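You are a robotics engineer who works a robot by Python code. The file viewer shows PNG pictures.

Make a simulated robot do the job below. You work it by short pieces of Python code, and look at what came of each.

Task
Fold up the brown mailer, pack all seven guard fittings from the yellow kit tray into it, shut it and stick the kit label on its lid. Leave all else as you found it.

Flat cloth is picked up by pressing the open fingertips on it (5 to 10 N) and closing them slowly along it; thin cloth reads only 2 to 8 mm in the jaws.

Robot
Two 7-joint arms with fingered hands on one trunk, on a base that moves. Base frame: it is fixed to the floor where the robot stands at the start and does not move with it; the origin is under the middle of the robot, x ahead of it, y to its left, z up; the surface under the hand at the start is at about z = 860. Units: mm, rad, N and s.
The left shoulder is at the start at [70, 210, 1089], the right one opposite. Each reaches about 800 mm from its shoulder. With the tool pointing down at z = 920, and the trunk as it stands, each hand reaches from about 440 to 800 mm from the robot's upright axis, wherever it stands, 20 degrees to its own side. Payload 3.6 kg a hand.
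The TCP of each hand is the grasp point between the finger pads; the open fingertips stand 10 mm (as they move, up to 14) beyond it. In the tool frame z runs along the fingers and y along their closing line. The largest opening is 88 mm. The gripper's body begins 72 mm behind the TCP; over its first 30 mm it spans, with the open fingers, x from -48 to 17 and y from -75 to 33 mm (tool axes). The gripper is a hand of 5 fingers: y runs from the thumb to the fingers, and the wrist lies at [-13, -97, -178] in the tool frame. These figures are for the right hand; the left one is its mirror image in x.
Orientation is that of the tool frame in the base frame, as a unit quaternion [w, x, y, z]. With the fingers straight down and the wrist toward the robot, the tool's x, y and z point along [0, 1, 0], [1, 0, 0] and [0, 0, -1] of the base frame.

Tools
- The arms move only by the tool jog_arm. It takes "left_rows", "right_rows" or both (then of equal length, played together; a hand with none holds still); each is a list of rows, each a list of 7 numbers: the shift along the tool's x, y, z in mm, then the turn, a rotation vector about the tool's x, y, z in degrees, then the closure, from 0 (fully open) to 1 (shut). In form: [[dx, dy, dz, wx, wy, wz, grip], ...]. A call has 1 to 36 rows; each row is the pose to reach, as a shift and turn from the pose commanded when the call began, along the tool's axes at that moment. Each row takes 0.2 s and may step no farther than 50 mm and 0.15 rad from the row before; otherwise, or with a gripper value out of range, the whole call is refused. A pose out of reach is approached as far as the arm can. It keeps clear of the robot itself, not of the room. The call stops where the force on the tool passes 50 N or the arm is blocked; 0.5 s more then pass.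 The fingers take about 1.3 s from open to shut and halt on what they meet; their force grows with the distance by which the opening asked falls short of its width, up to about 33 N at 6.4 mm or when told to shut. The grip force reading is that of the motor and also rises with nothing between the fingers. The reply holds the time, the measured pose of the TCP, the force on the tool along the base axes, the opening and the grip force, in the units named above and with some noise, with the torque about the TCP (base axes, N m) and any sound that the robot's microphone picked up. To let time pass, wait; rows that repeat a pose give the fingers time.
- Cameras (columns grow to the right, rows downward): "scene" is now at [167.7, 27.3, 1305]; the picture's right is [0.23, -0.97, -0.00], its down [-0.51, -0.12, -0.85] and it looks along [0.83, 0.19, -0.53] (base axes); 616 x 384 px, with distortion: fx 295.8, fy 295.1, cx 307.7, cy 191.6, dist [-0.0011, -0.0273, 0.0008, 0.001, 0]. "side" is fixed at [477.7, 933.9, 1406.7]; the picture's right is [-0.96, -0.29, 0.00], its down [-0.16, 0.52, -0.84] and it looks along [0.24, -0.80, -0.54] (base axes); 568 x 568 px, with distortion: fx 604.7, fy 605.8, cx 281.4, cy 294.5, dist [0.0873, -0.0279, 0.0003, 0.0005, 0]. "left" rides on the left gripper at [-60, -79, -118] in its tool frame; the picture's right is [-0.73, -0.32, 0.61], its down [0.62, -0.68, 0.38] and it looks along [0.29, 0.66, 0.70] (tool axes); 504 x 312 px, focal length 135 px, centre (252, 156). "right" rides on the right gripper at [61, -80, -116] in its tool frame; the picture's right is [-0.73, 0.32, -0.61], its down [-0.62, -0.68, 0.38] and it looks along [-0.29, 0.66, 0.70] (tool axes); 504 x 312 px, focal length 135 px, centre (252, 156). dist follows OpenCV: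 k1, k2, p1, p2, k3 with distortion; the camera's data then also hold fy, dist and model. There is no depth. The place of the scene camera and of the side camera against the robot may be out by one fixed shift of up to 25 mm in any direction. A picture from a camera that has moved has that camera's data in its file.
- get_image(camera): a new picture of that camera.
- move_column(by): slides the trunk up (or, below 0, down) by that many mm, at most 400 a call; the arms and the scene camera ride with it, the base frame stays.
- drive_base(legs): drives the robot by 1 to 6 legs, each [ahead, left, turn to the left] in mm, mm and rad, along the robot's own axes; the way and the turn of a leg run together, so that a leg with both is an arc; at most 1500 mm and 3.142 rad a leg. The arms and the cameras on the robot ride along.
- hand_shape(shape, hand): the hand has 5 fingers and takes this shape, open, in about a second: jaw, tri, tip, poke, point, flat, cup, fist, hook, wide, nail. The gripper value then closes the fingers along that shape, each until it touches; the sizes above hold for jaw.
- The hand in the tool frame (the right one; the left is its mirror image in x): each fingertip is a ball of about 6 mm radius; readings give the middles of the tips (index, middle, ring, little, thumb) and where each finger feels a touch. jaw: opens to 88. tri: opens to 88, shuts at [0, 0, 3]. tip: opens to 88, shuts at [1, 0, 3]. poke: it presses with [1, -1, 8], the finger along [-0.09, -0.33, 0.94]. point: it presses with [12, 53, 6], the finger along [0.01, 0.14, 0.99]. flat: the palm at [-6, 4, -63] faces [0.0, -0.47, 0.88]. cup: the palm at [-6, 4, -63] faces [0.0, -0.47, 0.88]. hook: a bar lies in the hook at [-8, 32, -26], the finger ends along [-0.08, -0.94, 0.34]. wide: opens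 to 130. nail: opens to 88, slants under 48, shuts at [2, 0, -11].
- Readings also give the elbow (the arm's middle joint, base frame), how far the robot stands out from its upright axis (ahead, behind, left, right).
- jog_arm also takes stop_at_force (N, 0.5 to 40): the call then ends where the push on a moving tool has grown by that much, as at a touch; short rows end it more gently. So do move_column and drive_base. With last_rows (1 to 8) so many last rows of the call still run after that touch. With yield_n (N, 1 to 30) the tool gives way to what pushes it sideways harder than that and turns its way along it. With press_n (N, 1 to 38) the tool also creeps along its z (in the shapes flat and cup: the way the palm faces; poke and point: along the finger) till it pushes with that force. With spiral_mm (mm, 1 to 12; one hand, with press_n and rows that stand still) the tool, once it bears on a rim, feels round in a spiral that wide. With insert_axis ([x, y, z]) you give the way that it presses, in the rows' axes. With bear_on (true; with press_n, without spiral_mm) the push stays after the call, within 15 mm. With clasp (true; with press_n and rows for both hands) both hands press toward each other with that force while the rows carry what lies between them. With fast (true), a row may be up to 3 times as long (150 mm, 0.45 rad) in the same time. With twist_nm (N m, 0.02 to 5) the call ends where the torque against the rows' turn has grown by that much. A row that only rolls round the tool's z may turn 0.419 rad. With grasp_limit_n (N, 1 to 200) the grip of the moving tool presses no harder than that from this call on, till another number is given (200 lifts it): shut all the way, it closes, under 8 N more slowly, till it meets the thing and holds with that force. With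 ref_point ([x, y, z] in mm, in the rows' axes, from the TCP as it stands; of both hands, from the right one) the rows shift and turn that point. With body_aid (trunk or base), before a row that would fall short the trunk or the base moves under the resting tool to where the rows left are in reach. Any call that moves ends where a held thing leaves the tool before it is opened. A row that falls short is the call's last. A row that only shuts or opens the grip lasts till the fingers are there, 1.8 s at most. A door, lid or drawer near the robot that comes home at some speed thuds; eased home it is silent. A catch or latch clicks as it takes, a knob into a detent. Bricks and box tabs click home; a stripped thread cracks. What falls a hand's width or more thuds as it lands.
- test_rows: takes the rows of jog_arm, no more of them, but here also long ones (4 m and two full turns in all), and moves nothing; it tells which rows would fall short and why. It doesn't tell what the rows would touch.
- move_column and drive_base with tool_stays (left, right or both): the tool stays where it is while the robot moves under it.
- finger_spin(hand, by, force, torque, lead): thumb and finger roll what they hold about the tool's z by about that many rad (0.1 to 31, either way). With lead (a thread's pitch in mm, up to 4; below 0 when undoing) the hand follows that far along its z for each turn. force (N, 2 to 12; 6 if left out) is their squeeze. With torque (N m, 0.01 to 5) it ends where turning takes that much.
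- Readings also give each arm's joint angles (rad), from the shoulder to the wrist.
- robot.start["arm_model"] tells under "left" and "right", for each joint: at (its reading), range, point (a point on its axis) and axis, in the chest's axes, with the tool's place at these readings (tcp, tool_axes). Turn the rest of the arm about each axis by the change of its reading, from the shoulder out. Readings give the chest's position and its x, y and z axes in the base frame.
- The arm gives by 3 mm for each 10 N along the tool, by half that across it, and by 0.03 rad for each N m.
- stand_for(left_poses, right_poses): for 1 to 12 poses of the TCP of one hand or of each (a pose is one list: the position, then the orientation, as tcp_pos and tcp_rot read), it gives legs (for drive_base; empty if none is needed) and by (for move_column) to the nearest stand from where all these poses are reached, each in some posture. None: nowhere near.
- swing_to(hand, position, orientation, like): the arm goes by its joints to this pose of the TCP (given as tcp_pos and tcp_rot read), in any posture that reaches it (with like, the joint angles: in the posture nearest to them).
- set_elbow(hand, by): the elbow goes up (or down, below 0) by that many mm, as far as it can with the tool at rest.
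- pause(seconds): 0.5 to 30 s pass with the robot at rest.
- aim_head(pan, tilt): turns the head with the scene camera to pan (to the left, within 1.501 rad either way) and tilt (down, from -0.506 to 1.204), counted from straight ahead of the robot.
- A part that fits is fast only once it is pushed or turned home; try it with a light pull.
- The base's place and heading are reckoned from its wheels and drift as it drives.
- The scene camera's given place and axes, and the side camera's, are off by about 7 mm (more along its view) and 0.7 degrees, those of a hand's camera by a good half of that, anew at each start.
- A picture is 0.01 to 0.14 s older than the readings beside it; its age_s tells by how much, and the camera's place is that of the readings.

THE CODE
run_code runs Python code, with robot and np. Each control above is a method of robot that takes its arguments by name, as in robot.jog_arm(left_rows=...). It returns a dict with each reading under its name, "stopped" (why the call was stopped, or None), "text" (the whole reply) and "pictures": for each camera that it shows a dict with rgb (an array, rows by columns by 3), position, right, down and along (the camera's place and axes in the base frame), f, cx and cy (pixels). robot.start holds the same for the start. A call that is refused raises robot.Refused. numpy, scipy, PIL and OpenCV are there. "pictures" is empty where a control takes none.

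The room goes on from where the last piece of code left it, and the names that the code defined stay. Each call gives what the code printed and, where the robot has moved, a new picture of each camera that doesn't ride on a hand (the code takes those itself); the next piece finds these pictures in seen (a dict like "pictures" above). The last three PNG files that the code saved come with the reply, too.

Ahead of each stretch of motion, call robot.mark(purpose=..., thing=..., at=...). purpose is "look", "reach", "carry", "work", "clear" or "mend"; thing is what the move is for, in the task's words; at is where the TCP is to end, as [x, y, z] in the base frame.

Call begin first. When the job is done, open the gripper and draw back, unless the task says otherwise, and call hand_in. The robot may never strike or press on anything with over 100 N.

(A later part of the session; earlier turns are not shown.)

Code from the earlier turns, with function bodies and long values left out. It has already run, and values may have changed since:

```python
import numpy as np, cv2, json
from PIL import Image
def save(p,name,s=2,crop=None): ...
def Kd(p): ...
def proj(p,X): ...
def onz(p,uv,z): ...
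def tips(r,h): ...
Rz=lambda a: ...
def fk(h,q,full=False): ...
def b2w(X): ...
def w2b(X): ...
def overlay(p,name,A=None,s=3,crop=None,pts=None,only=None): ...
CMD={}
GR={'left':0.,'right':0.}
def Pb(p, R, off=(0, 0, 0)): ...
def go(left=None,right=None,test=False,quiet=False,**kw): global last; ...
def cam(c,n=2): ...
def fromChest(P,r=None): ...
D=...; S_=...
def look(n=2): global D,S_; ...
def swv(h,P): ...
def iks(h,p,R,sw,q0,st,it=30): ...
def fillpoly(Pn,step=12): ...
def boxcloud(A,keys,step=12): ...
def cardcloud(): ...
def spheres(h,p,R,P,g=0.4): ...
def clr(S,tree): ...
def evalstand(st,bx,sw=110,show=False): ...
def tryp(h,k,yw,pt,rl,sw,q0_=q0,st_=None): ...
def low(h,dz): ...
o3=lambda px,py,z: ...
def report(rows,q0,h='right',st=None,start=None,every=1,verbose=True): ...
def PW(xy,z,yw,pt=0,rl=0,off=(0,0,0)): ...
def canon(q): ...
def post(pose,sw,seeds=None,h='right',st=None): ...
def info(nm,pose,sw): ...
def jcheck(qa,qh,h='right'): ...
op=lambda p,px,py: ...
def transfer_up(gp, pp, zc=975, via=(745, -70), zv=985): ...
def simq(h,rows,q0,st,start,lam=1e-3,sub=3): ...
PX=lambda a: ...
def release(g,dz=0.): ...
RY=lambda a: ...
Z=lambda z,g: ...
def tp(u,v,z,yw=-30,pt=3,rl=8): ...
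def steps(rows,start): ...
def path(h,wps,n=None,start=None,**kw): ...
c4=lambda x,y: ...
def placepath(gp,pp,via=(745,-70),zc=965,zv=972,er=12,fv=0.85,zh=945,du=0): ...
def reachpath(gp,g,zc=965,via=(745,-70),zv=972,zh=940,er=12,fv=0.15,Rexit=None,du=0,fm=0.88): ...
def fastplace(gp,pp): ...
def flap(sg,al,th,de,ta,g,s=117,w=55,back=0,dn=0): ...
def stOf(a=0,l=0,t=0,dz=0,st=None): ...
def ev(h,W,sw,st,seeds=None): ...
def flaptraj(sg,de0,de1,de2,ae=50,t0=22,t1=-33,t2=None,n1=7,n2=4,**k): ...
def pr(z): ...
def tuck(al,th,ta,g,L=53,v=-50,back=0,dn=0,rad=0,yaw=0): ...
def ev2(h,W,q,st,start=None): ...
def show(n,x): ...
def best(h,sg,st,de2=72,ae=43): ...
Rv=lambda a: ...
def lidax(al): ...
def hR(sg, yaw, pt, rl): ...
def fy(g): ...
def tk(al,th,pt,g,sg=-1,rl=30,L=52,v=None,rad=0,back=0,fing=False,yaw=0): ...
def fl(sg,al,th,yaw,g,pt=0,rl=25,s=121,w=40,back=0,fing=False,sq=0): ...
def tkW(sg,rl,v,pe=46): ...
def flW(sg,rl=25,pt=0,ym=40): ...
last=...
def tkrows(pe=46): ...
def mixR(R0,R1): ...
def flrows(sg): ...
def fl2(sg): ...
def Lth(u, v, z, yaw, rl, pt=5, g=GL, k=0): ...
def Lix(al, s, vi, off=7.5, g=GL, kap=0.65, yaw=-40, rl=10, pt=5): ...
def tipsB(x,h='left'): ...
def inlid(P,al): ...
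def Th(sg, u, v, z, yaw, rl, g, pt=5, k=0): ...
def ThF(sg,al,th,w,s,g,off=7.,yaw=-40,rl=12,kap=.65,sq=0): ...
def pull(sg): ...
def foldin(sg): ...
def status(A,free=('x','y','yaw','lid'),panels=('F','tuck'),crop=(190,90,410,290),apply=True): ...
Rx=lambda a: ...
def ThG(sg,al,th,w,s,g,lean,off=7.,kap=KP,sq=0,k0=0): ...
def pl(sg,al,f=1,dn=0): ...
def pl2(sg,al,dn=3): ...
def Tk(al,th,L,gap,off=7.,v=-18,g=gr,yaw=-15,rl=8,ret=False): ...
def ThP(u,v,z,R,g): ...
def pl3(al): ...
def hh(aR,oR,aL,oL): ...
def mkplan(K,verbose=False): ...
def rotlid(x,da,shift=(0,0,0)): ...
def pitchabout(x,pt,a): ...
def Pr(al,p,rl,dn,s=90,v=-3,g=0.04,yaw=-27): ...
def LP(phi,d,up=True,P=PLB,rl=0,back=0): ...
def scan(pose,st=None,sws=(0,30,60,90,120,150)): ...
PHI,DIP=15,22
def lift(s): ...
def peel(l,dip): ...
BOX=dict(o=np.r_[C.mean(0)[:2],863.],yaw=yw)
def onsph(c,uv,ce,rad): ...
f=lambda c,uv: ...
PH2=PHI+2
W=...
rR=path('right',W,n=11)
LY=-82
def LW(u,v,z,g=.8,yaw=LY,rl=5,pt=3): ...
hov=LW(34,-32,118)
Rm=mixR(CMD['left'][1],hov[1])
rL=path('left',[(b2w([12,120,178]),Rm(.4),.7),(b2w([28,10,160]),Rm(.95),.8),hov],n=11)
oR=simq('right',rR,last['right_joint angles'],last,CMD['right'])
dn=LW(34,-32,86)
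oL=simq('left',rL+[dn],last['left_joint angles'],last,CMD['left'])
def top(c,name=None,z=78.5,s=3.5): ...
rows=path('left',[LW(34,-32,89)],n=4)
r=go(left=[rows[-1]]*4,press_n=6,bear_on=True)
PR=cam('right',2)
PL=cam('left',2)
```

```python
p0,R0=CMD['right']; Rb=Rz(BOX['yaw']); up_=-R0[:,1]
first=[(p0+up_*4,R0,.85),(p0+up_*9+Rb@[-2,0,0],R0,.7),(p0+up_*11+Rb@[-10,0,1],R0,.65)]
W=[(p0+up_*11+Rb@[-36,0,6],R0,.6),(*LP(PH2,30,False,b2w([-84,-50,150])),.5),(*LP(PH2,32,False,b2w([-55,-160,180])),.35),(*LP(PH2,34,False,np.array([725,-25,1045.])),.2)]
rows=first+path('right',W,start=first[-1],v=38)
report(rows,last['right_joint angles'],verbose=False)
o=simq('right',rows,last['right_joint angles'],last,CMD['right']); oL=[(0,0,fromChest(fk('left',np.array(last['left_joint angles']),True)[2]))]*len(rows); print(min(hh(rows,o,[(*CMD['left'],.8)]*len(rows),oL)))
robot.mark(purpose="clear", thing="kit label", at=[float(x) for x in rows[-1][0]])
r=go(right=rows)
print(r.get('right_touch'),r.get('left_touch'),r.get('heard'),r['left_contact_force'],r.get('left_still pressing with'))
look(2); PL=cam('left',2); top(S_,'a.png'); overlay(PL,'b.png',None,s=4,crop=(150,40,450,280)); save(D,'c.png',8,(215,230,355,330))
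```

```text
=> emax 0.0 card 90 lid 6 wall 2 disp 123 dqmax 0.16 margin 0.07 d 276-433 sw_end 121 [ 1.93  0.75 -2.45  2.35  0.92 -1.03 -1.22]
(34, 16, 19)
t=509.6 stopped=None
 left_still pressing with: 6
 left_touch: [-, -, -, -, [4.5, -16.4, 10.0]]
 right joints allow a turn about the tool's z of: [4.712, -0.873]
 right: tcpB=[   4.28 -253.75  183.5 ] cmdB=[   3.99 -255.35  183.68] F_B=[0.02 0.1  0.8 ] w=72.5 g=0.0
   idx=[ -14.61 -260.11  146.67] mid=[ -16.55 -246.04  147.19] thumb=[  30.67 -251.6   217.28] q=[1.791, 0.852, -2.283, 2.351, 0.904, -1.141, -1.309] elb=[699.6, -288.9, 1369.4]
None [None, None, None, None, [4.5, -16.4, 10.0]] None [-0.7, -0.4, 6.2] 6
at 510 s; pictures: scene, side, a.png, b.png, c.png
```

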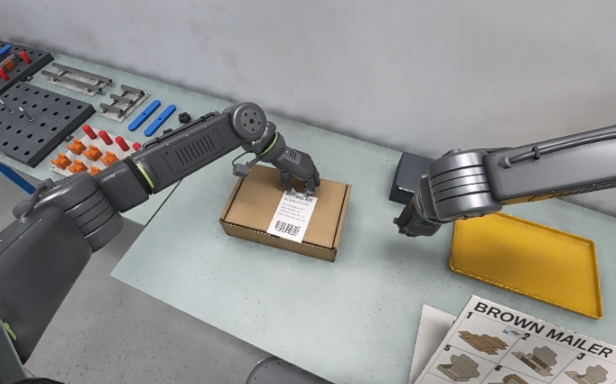

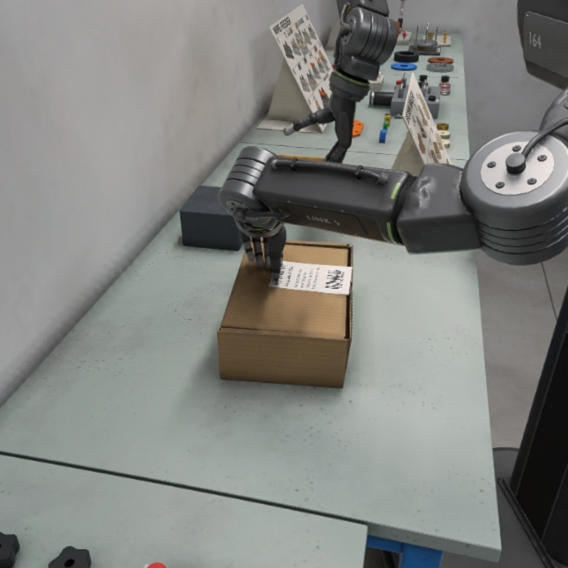

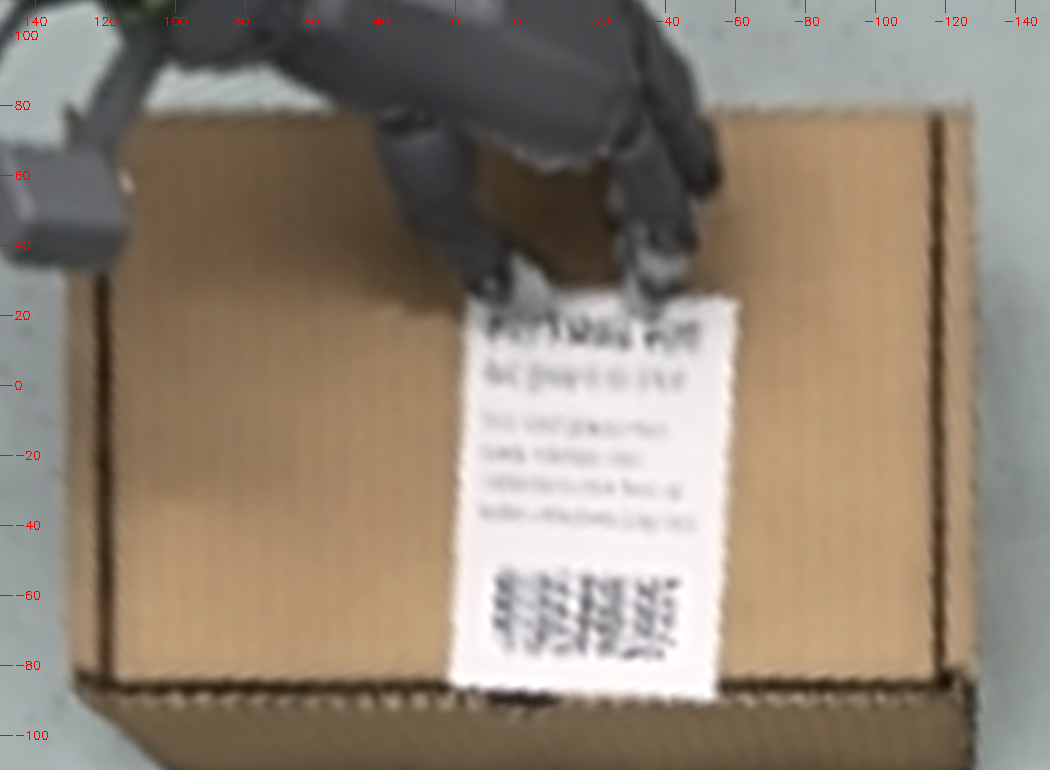

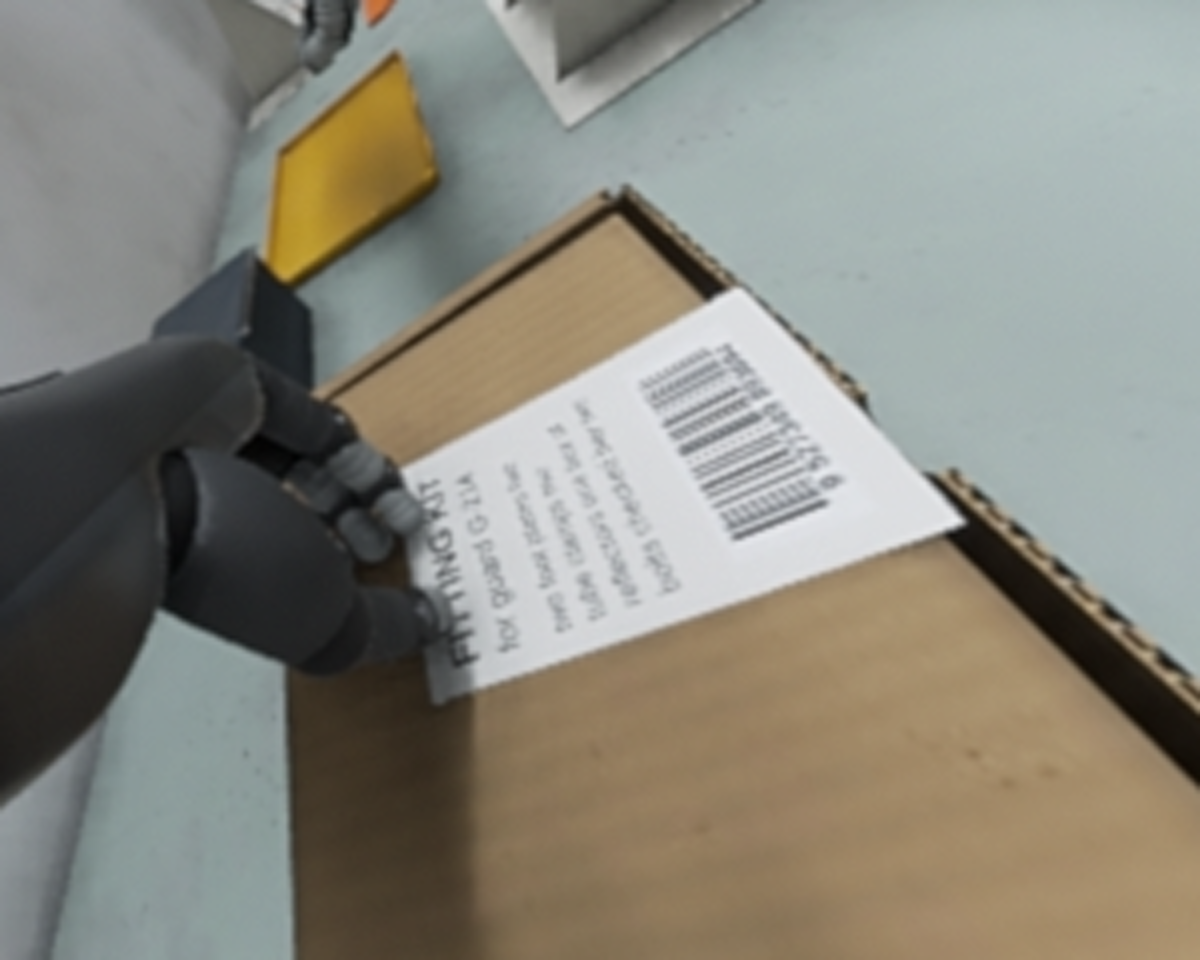

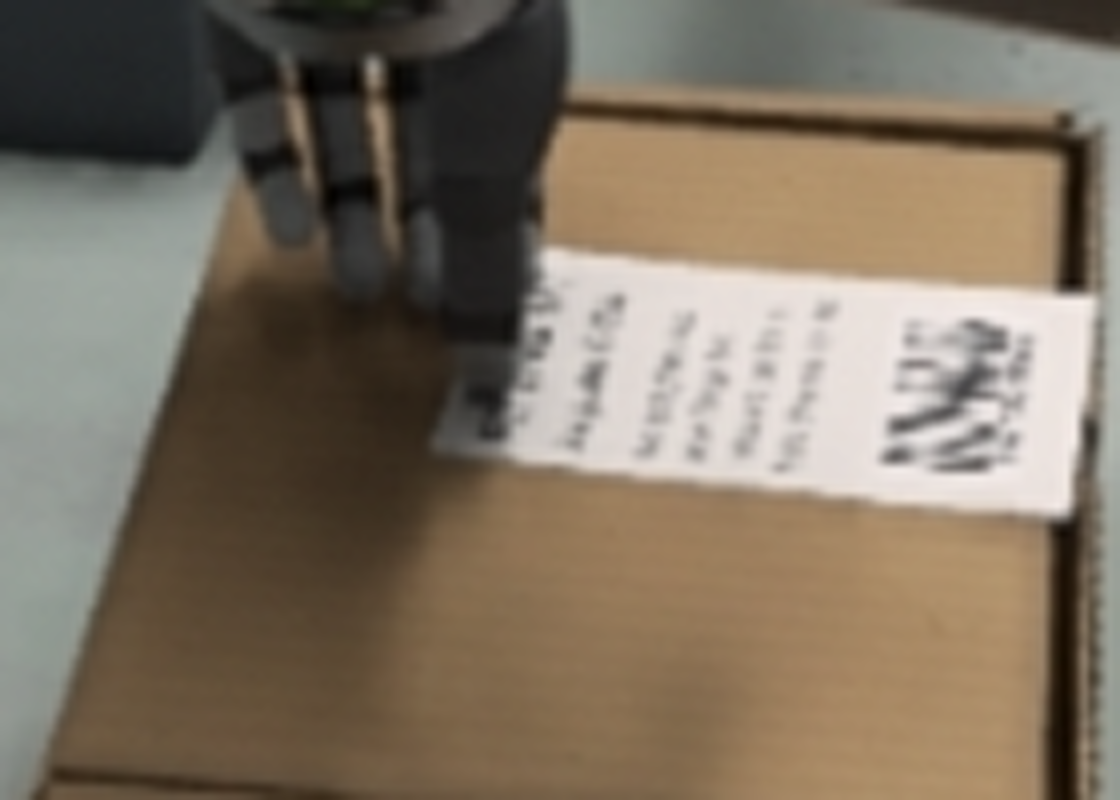

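```python
def boxcorners(cs):
    global BOX
    C=np.array([np.ravel(onz(S_,np.array(c),942.)) for c in cs]); yw=np.arctan2(*((C[0]-C[1]+C[3]-C[2])[[1,0]]))-np.pi/2
    BOX=dict(o=np.r_[C.mean(0)[:2],863.],yaw=yw); print(BOX)
p0,R0=CMD['left']; Rf=Rz(BOX['yaw'])@hR(1,-90,0,0)
rows=path('left',[(p0+[0,0,10],R0,.8),(b2w([8,35,112]),mixR(R0,Rf)(.7),.6),(b2w([0,62,112]),Rf,.4)],v=30)
robot.mark(purpose="mend", thing="kit label", at=[float(x) for x in rows[-1][0]])
r=go(left=rows,quiet=True); print(r['stopped'],r.get('left_touch'))
r=robot.hand_shape(shape='flat',hand='left'); last=r; GR['left']=0
print(r['stopped'],r['left_fingertips']); print(w2b(tips(r,'left')).round(1))
look(3); PL=cam('left',2); top(S_,'a.png'); overlay(PL,'b.png',None,s=3); save(D,'c.png',5,(190,170,380,390))
```

```text
None None
None [[-9.7, 78.2, -17.6], [9.0, 85.8, -13.9], [27.2, 76.1, -15.0], [44.8, 62.4, -28.3], [-38.6, 43.8, -38.3]]
[[-10.3 -16.4 127.3]
 [  8.3 -24.1 123.6]
 [ 26.6 -14.4 124.6]
 [ 44.2  -0.7 137.8]
 [-39.1  18.2 147.8]]
at 512 s; pictures: scene, side, a.png, b.png, c.png
```

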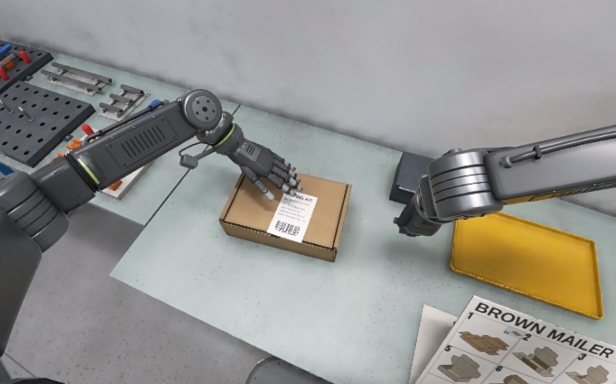

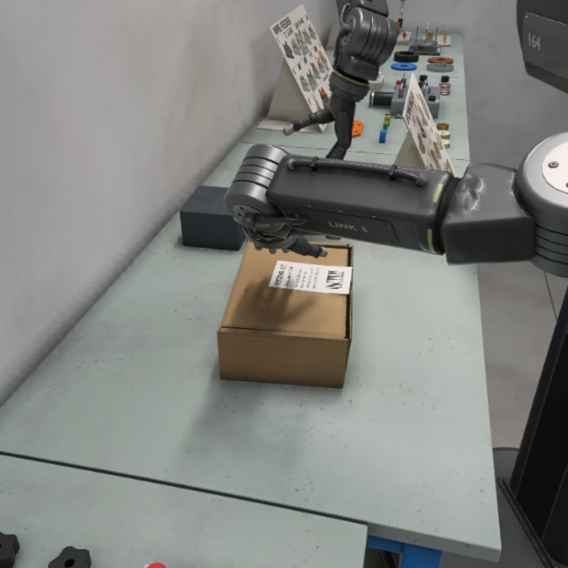

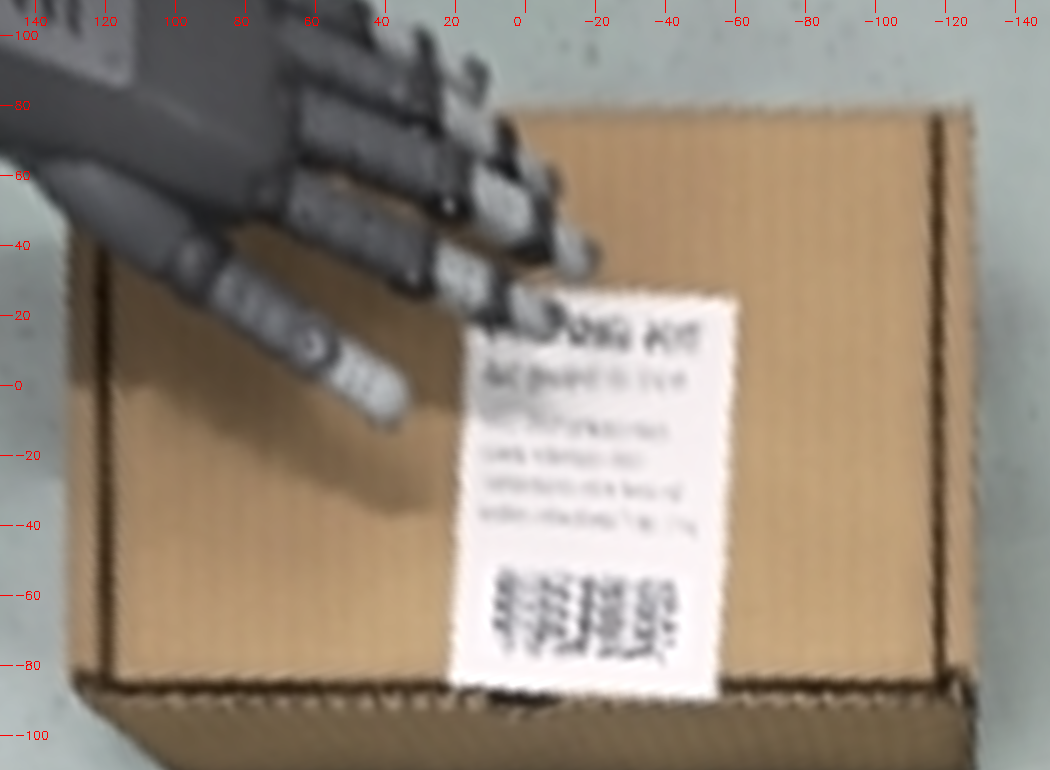

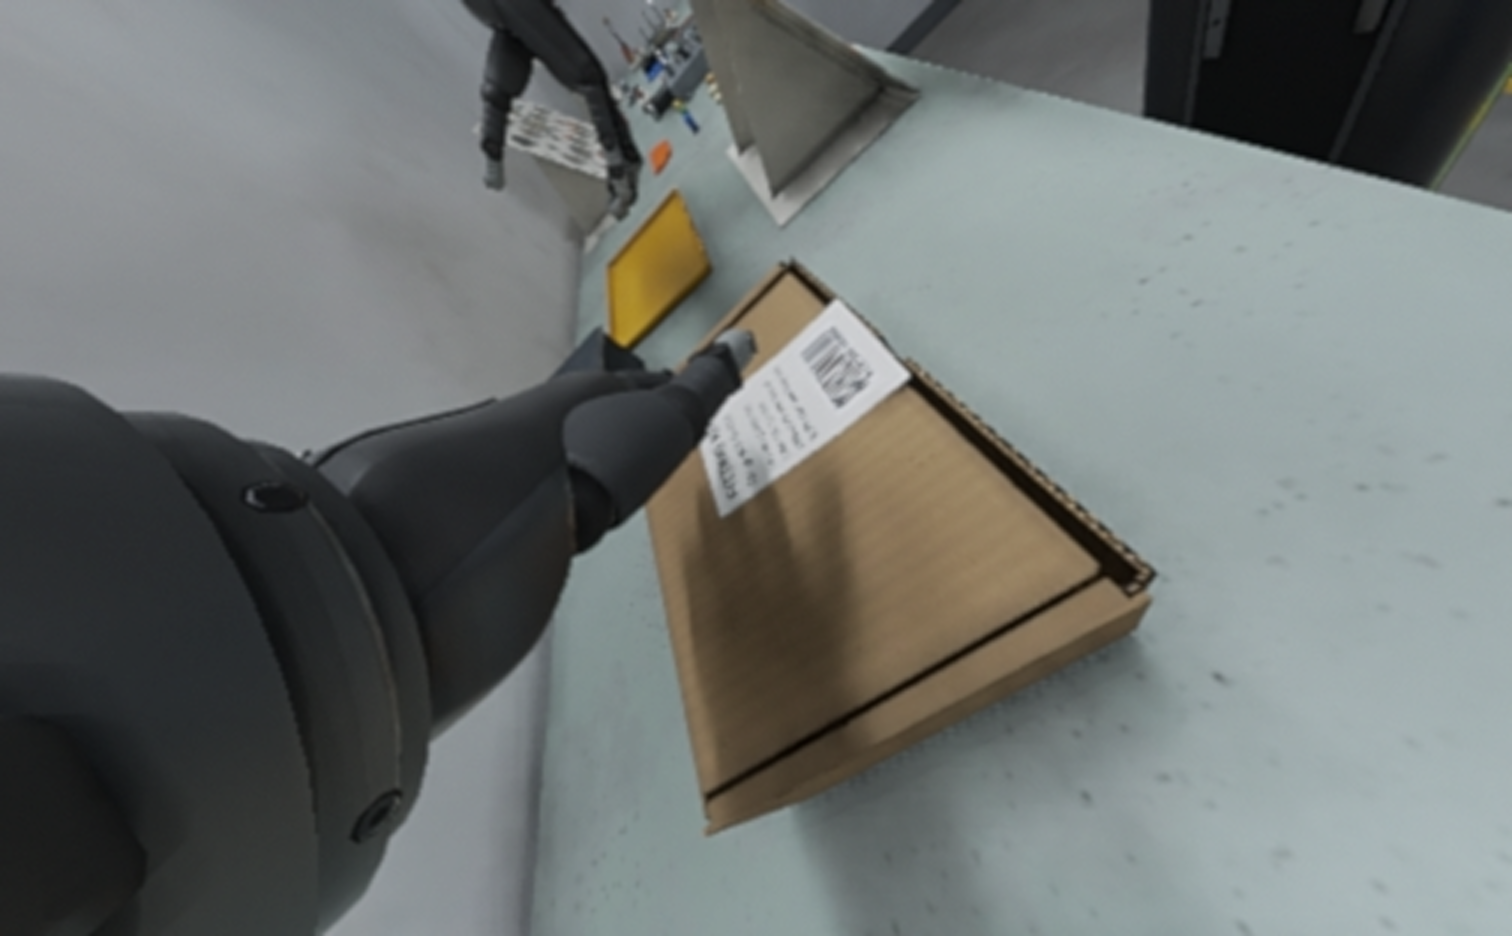

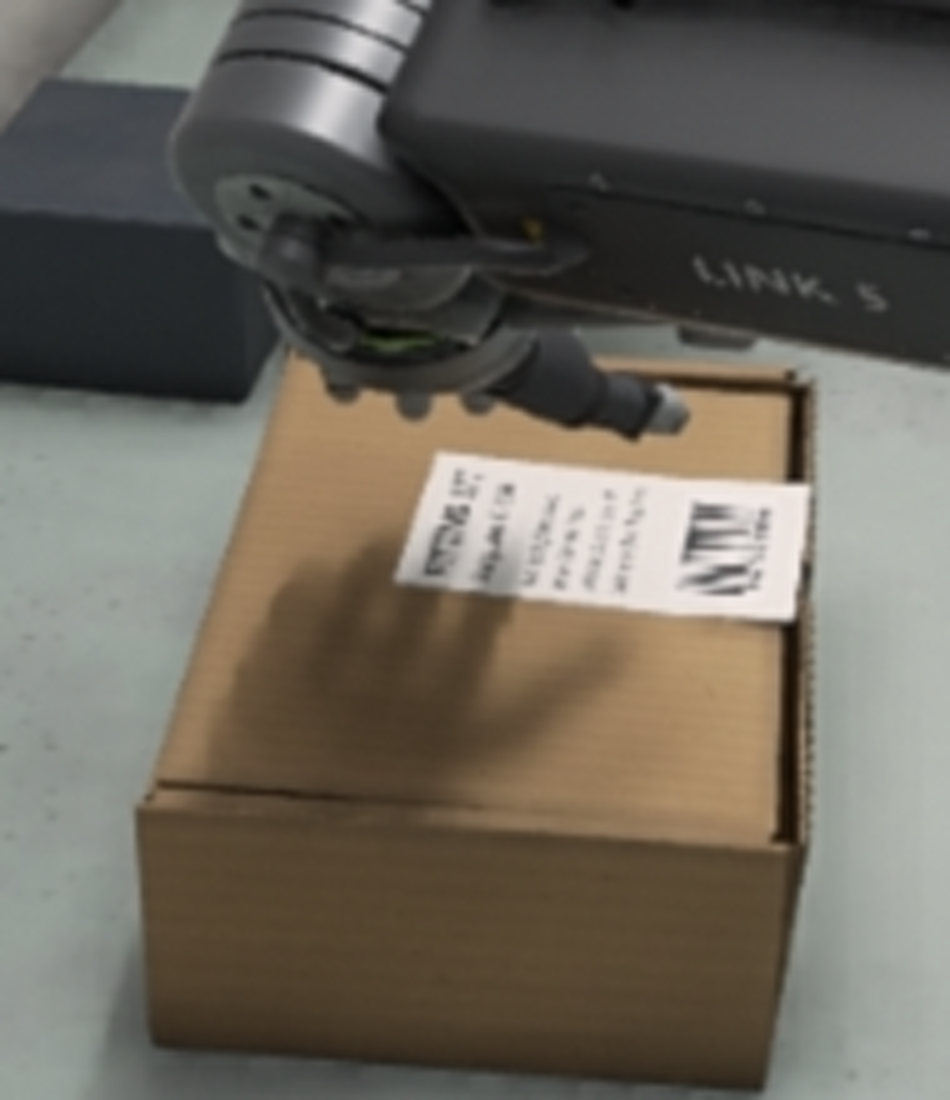

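```python
def FP(u,v,z,pt=0,rl=-3,yaw=-90): return (*Pb([u,v,z],hR(1,yaw,pt,rl),[9.,85.8,-13.9]),0.)   # flat left hand by its middle fingertip
x=FP(-2,-25,90); print([w2b(x[0]+x[1]@np.array(t)).round(1).tolist() for t in last['left_fingertips']])
rows=path('left',[x],n=4); report(rows+[FP(28,-25,85)],last['left_joint angles'],h='left',verbose=False)
robot.mark(purpose="mend", thing="kit label", at=[float(v) for v in FP(26,-23,85)[0]])
r=go(left=rows,quiet=True)
r=go(left=[FP(-2,-25,z) for z in (88.5,87,85.8,84.6,83.6,82.6,81.6)],stop_at_force=1.3)
print(r.get('left_touch'),r['left_fingertips']); print(w2b(tips(r,'left')).round(1))
```

```text
[[-20.9, -17.4, 92.7], [-2.0, -25.0, 90.0], [16.1, -15.3, 92.1], [33.0, -1.6, 106.3], [-50.8, 17.0, 111.9]]
=> emax 0.0 card 349 lid -8 wall 4 disp 215 dqmax 0.18 margin 0.21 d 494-523 sw_end 75 [ 0.96  0.55 -1.28  1.23  1.74 -1.11 -1.4 ]
t=515.8 stopped=None
 left_touch: [-, [9.1, 89.8, -11.1], -, -, -]
 left joints allow a turn about the tool's z of: [1.92, -1.92]
 left: tcpB=[-9.98 61.23 65.3 ] cmdB=[-10.26  60.8   67.25] F_B=[0.57 0.3  1.  ] w=0.1 g=0.1
   idx=[-21.88 -17.38  83.77] mid=[ -2.17 -28.36  83.24] thumb=[-46.59  14.67 102.52] q=[0.853, 0.621, -1.19, 1.389, 1.644, -1.124, -1.33] elb=[349.9, 425.9, 1172.7]
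[None, [9.1, 89.8, -11.1], None, None, None] [[-10.7, 78.7, -18.8], [9.0, 89.6, -17.3], [26.7, 82.0, -19.9], [46.2, 62.4, -30.3], [-34.6, 46.8, -38.8]]
[[-21.9 -17.4  83.8]
 [ -2.2 -28.4  83.2]
 [ 15.4 -20.8  86.7]
 [ 34.5  -1.3  97.9]
 [-46.6  14.7 102.5]]
at 516 s; pictures: scene, side
```

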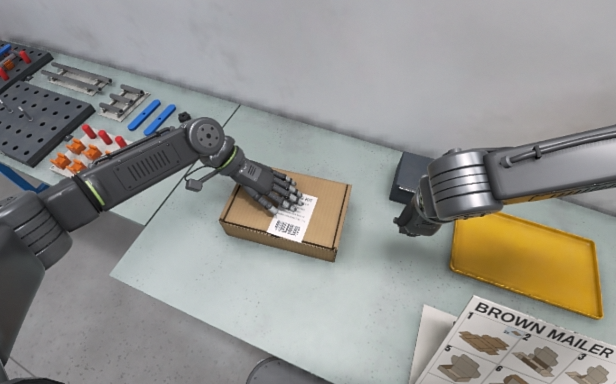

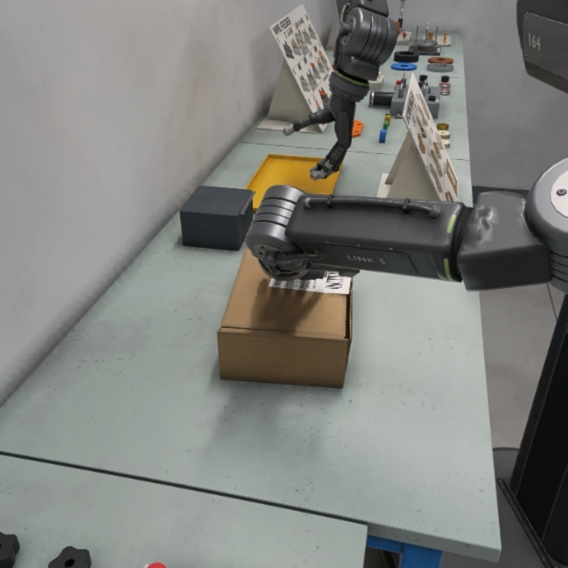

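```python
p0,R0=CMD['left']; Rb=Rz(BOX['yaw'])
rows=[(p0+Rb@[d,0.04*d,-0.4+0.022*d],R0,0.) for d in (1.5,5,10,15,20,24.5,27,28)]
r=go(left=rows)
print(r.get('left_touch'),r['left_fingertips']); print(w2b(tips(r,'left')).round(1))
look(3); top(S_,'a.png'); PL=cam('left',2); overlay(PL,'b.png',None,s=3)
```

```text
t=518.1 stopped=None
 left_touch: [-, [9.4, 89.5, -11.2], -, -, -]
 left joints allow a turn about the tool's z of: [1.047, -2.094]
 left: tcpB=[18.18 61.91 65.6 ] cmdB=[17.74 61.92 67.46] F_B=[-0.2   0.55  1.  ] w=0.1 g=0.0
   idx=[  6.24 -16.7   84.06] mid=[ 25.81 -26.98  82.46] thumb=[-18.5   15.35 102.75] q=[0.894, 0.538, -1.175, 1.237, 1.662, -1.164, -1.396] elb=[373.9, 414.7, 1169.9]
[None, [9.4, 89.5, -11.2], None, None, None] [[-10.7, 78.7, -18.8], [8.8, 88.9, -16.2], [26.7, 82.0, -19.9], [46.2, 62.4, -30.3], [-34.6, 46.8, -38.8]]
[[  6.2 -16.7  84.1]
 [ 25.8 -27.   82.5]
 [ 43.5 -20.1  87. ]
 [ 62.6  -0.6  98.3]
 [-18.5  15.4 102.8]]
at 518 s; pictures: scene, side, a.png, b.png
```

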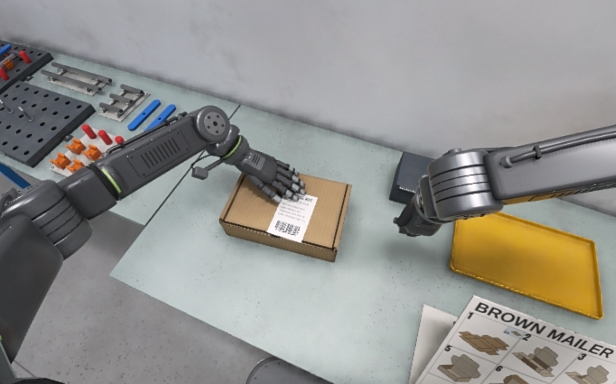

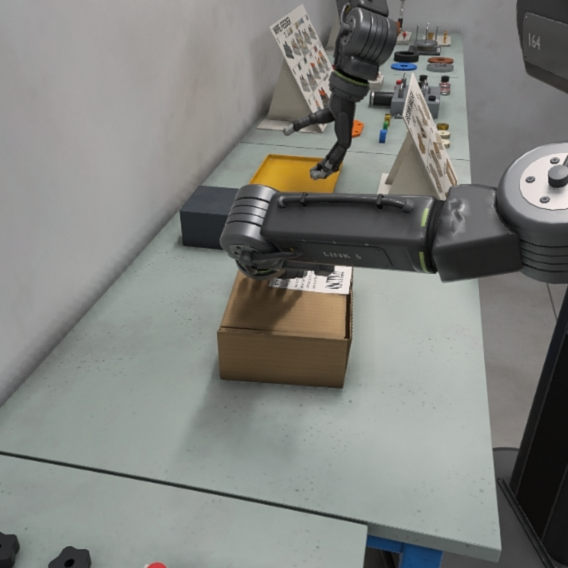

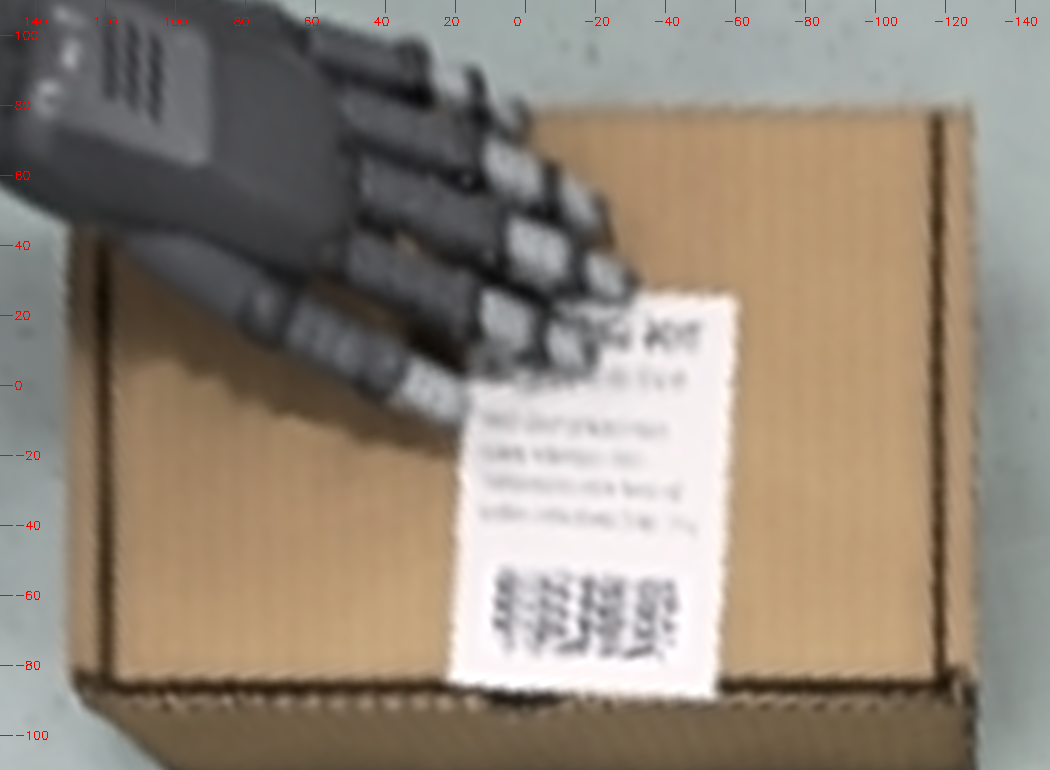

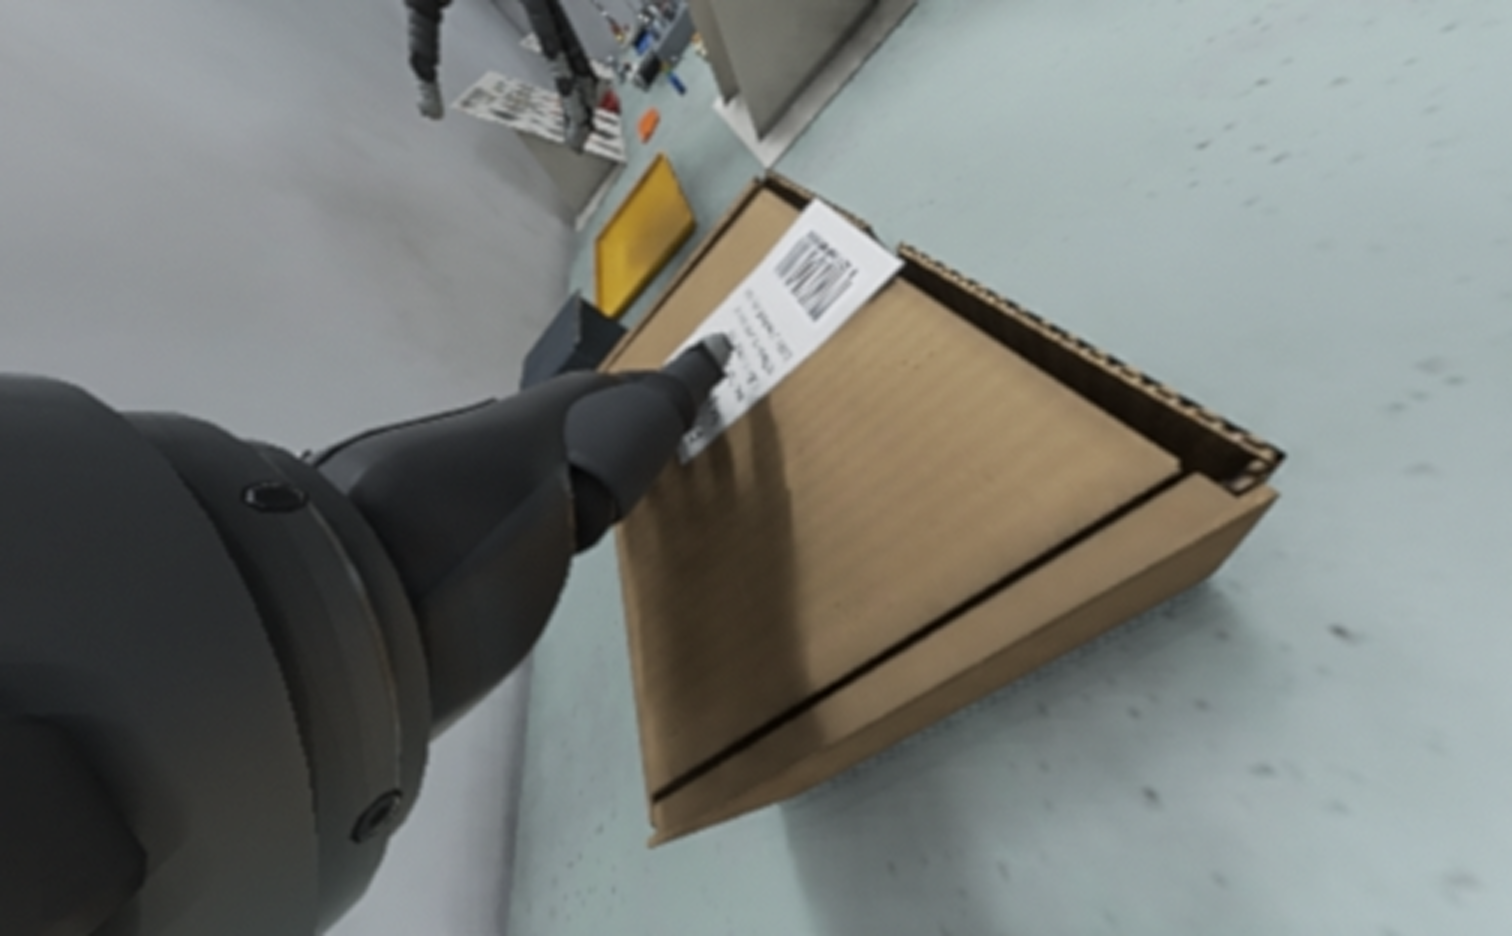

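```python
look(4); PL=cam('left',4); PR=cam('right',4)
def topz(c,z,ur=(-60,-110),vr=(45,-75),s=9):
    us=np.arange(ur[0],ur[1],-1/s); vs=np.arange(vr[0],vr[1],-1/s); V,U=np.meshgrid(vs,us)
    uv=proj(c,b2w(np.c_[U.ravel(),V.ravel(),np.full(U.size,z)])).reshape(*U.shape,2).astype(np.float32)
    im=cv2.remap(np.ascontiguousarray(c['rgb']),uv[...,0],uv[...,1],cv2.INTER_CUBIC)
    for u in range(-140,101,10): cv2.line(im,(0,int((ur[0]-u)*s)),(14,int((ur[0]-u)*s)),(255,0,0),1); cv2.putText(im,str(u),(16,int((ur[0]-u)*s)+4),0,.45,(255,0,0))
    for v in range(-140,141,10): cv2.line(im,(int((vr[0]-v)*s),0),(int((vr[0]-v)*s),12),(255,0,0),1); cv2.putText(im,str(v),(int((vr[0]-v)*s)-12,25),0,.45,(255,0,0))
    return im
Image.fromarray(np.vstack([topz(c,78) for c in (S_,PL,D)])).save('a.png')
overlay(PL,'b.png',None,s=10,crop=(225,50,345,150))
```

```text
at 518 s; pictures: a.png, b.png
```

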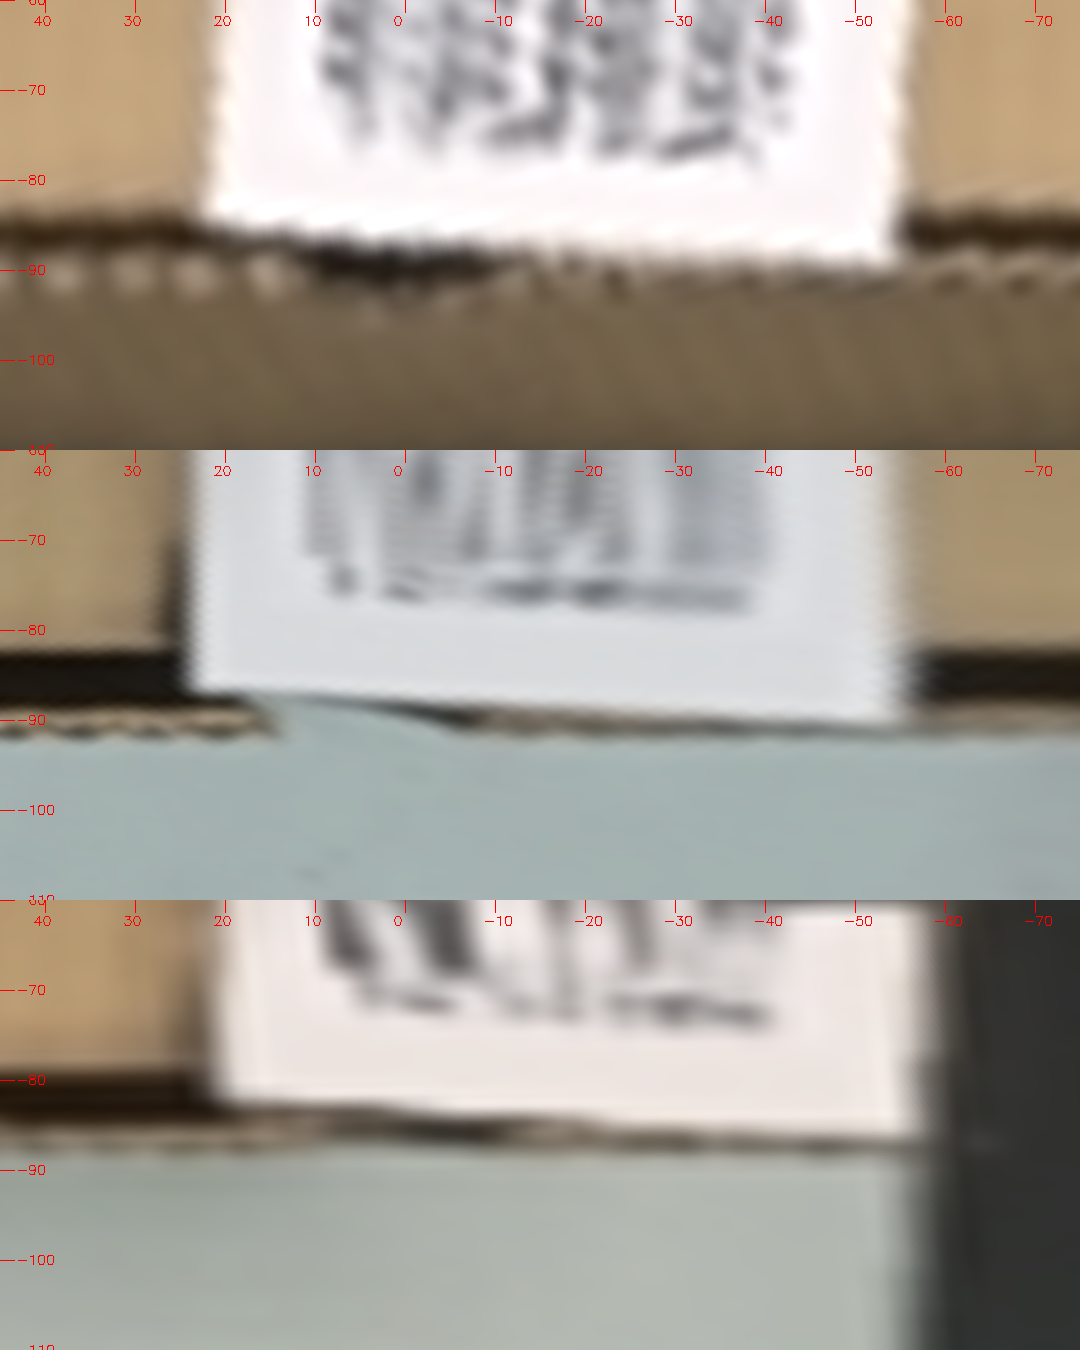

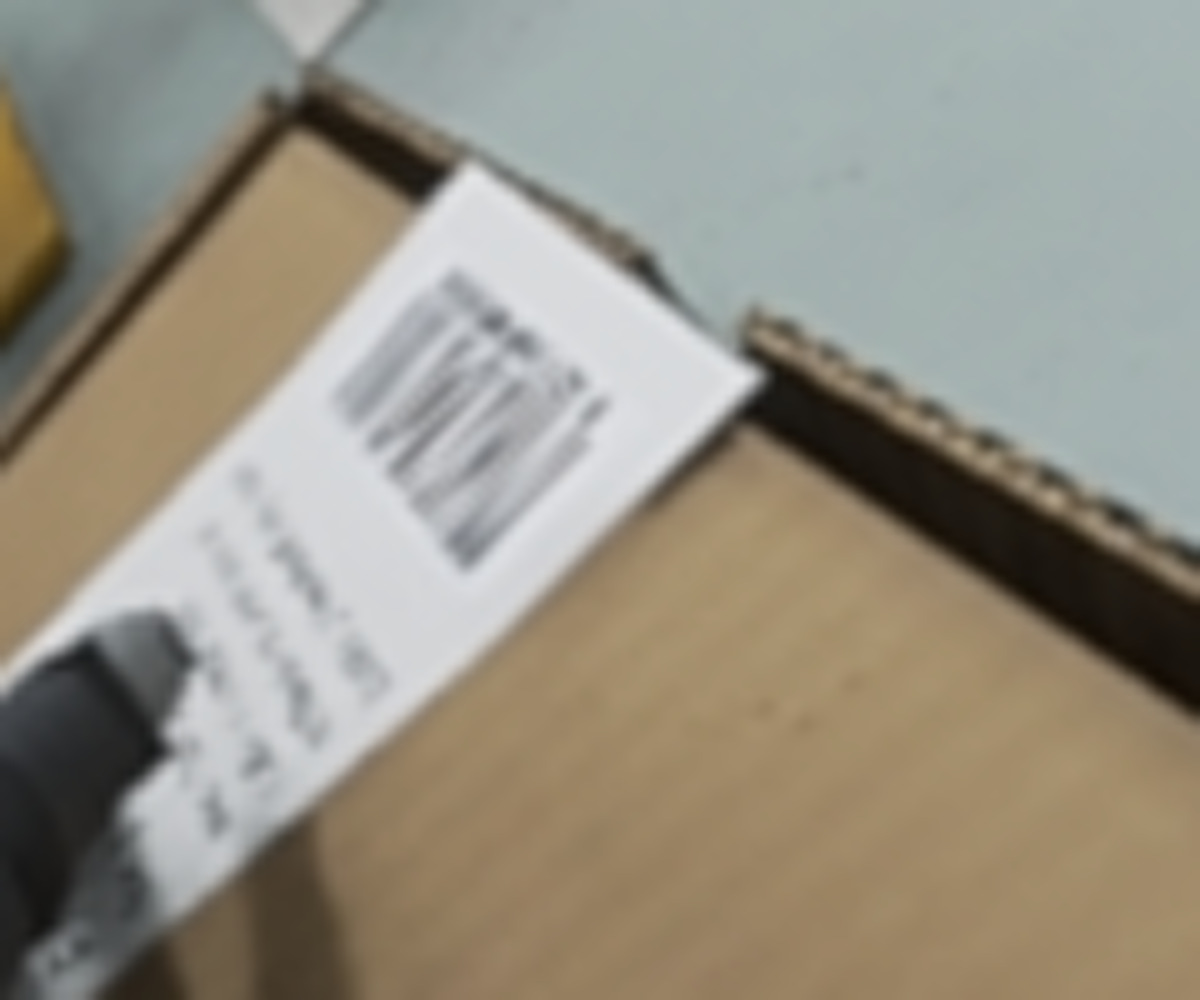

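```python
look(4)
save(D,'side.png',2); 
Lc=cam('left',3); Rc=cam('right',3)
a=top(S_); b=top(D)
Image.fromarray(np.hstack([a,b])).save('tops.png')
Image.fromarray(np.vstack([cv2.resize(S_['rgb'],None,fx=2,fy=2,interpolation=cv2.INTER_CUBIC)[:, :1232], np.hstack([cv2.resize(Lc['rgb'],(616,381)),cv2.resize(Rc['rgb'],(616,381))])])).save('sc.png')
```

```text
at 518 s; pictures: side.png, sc.png
```

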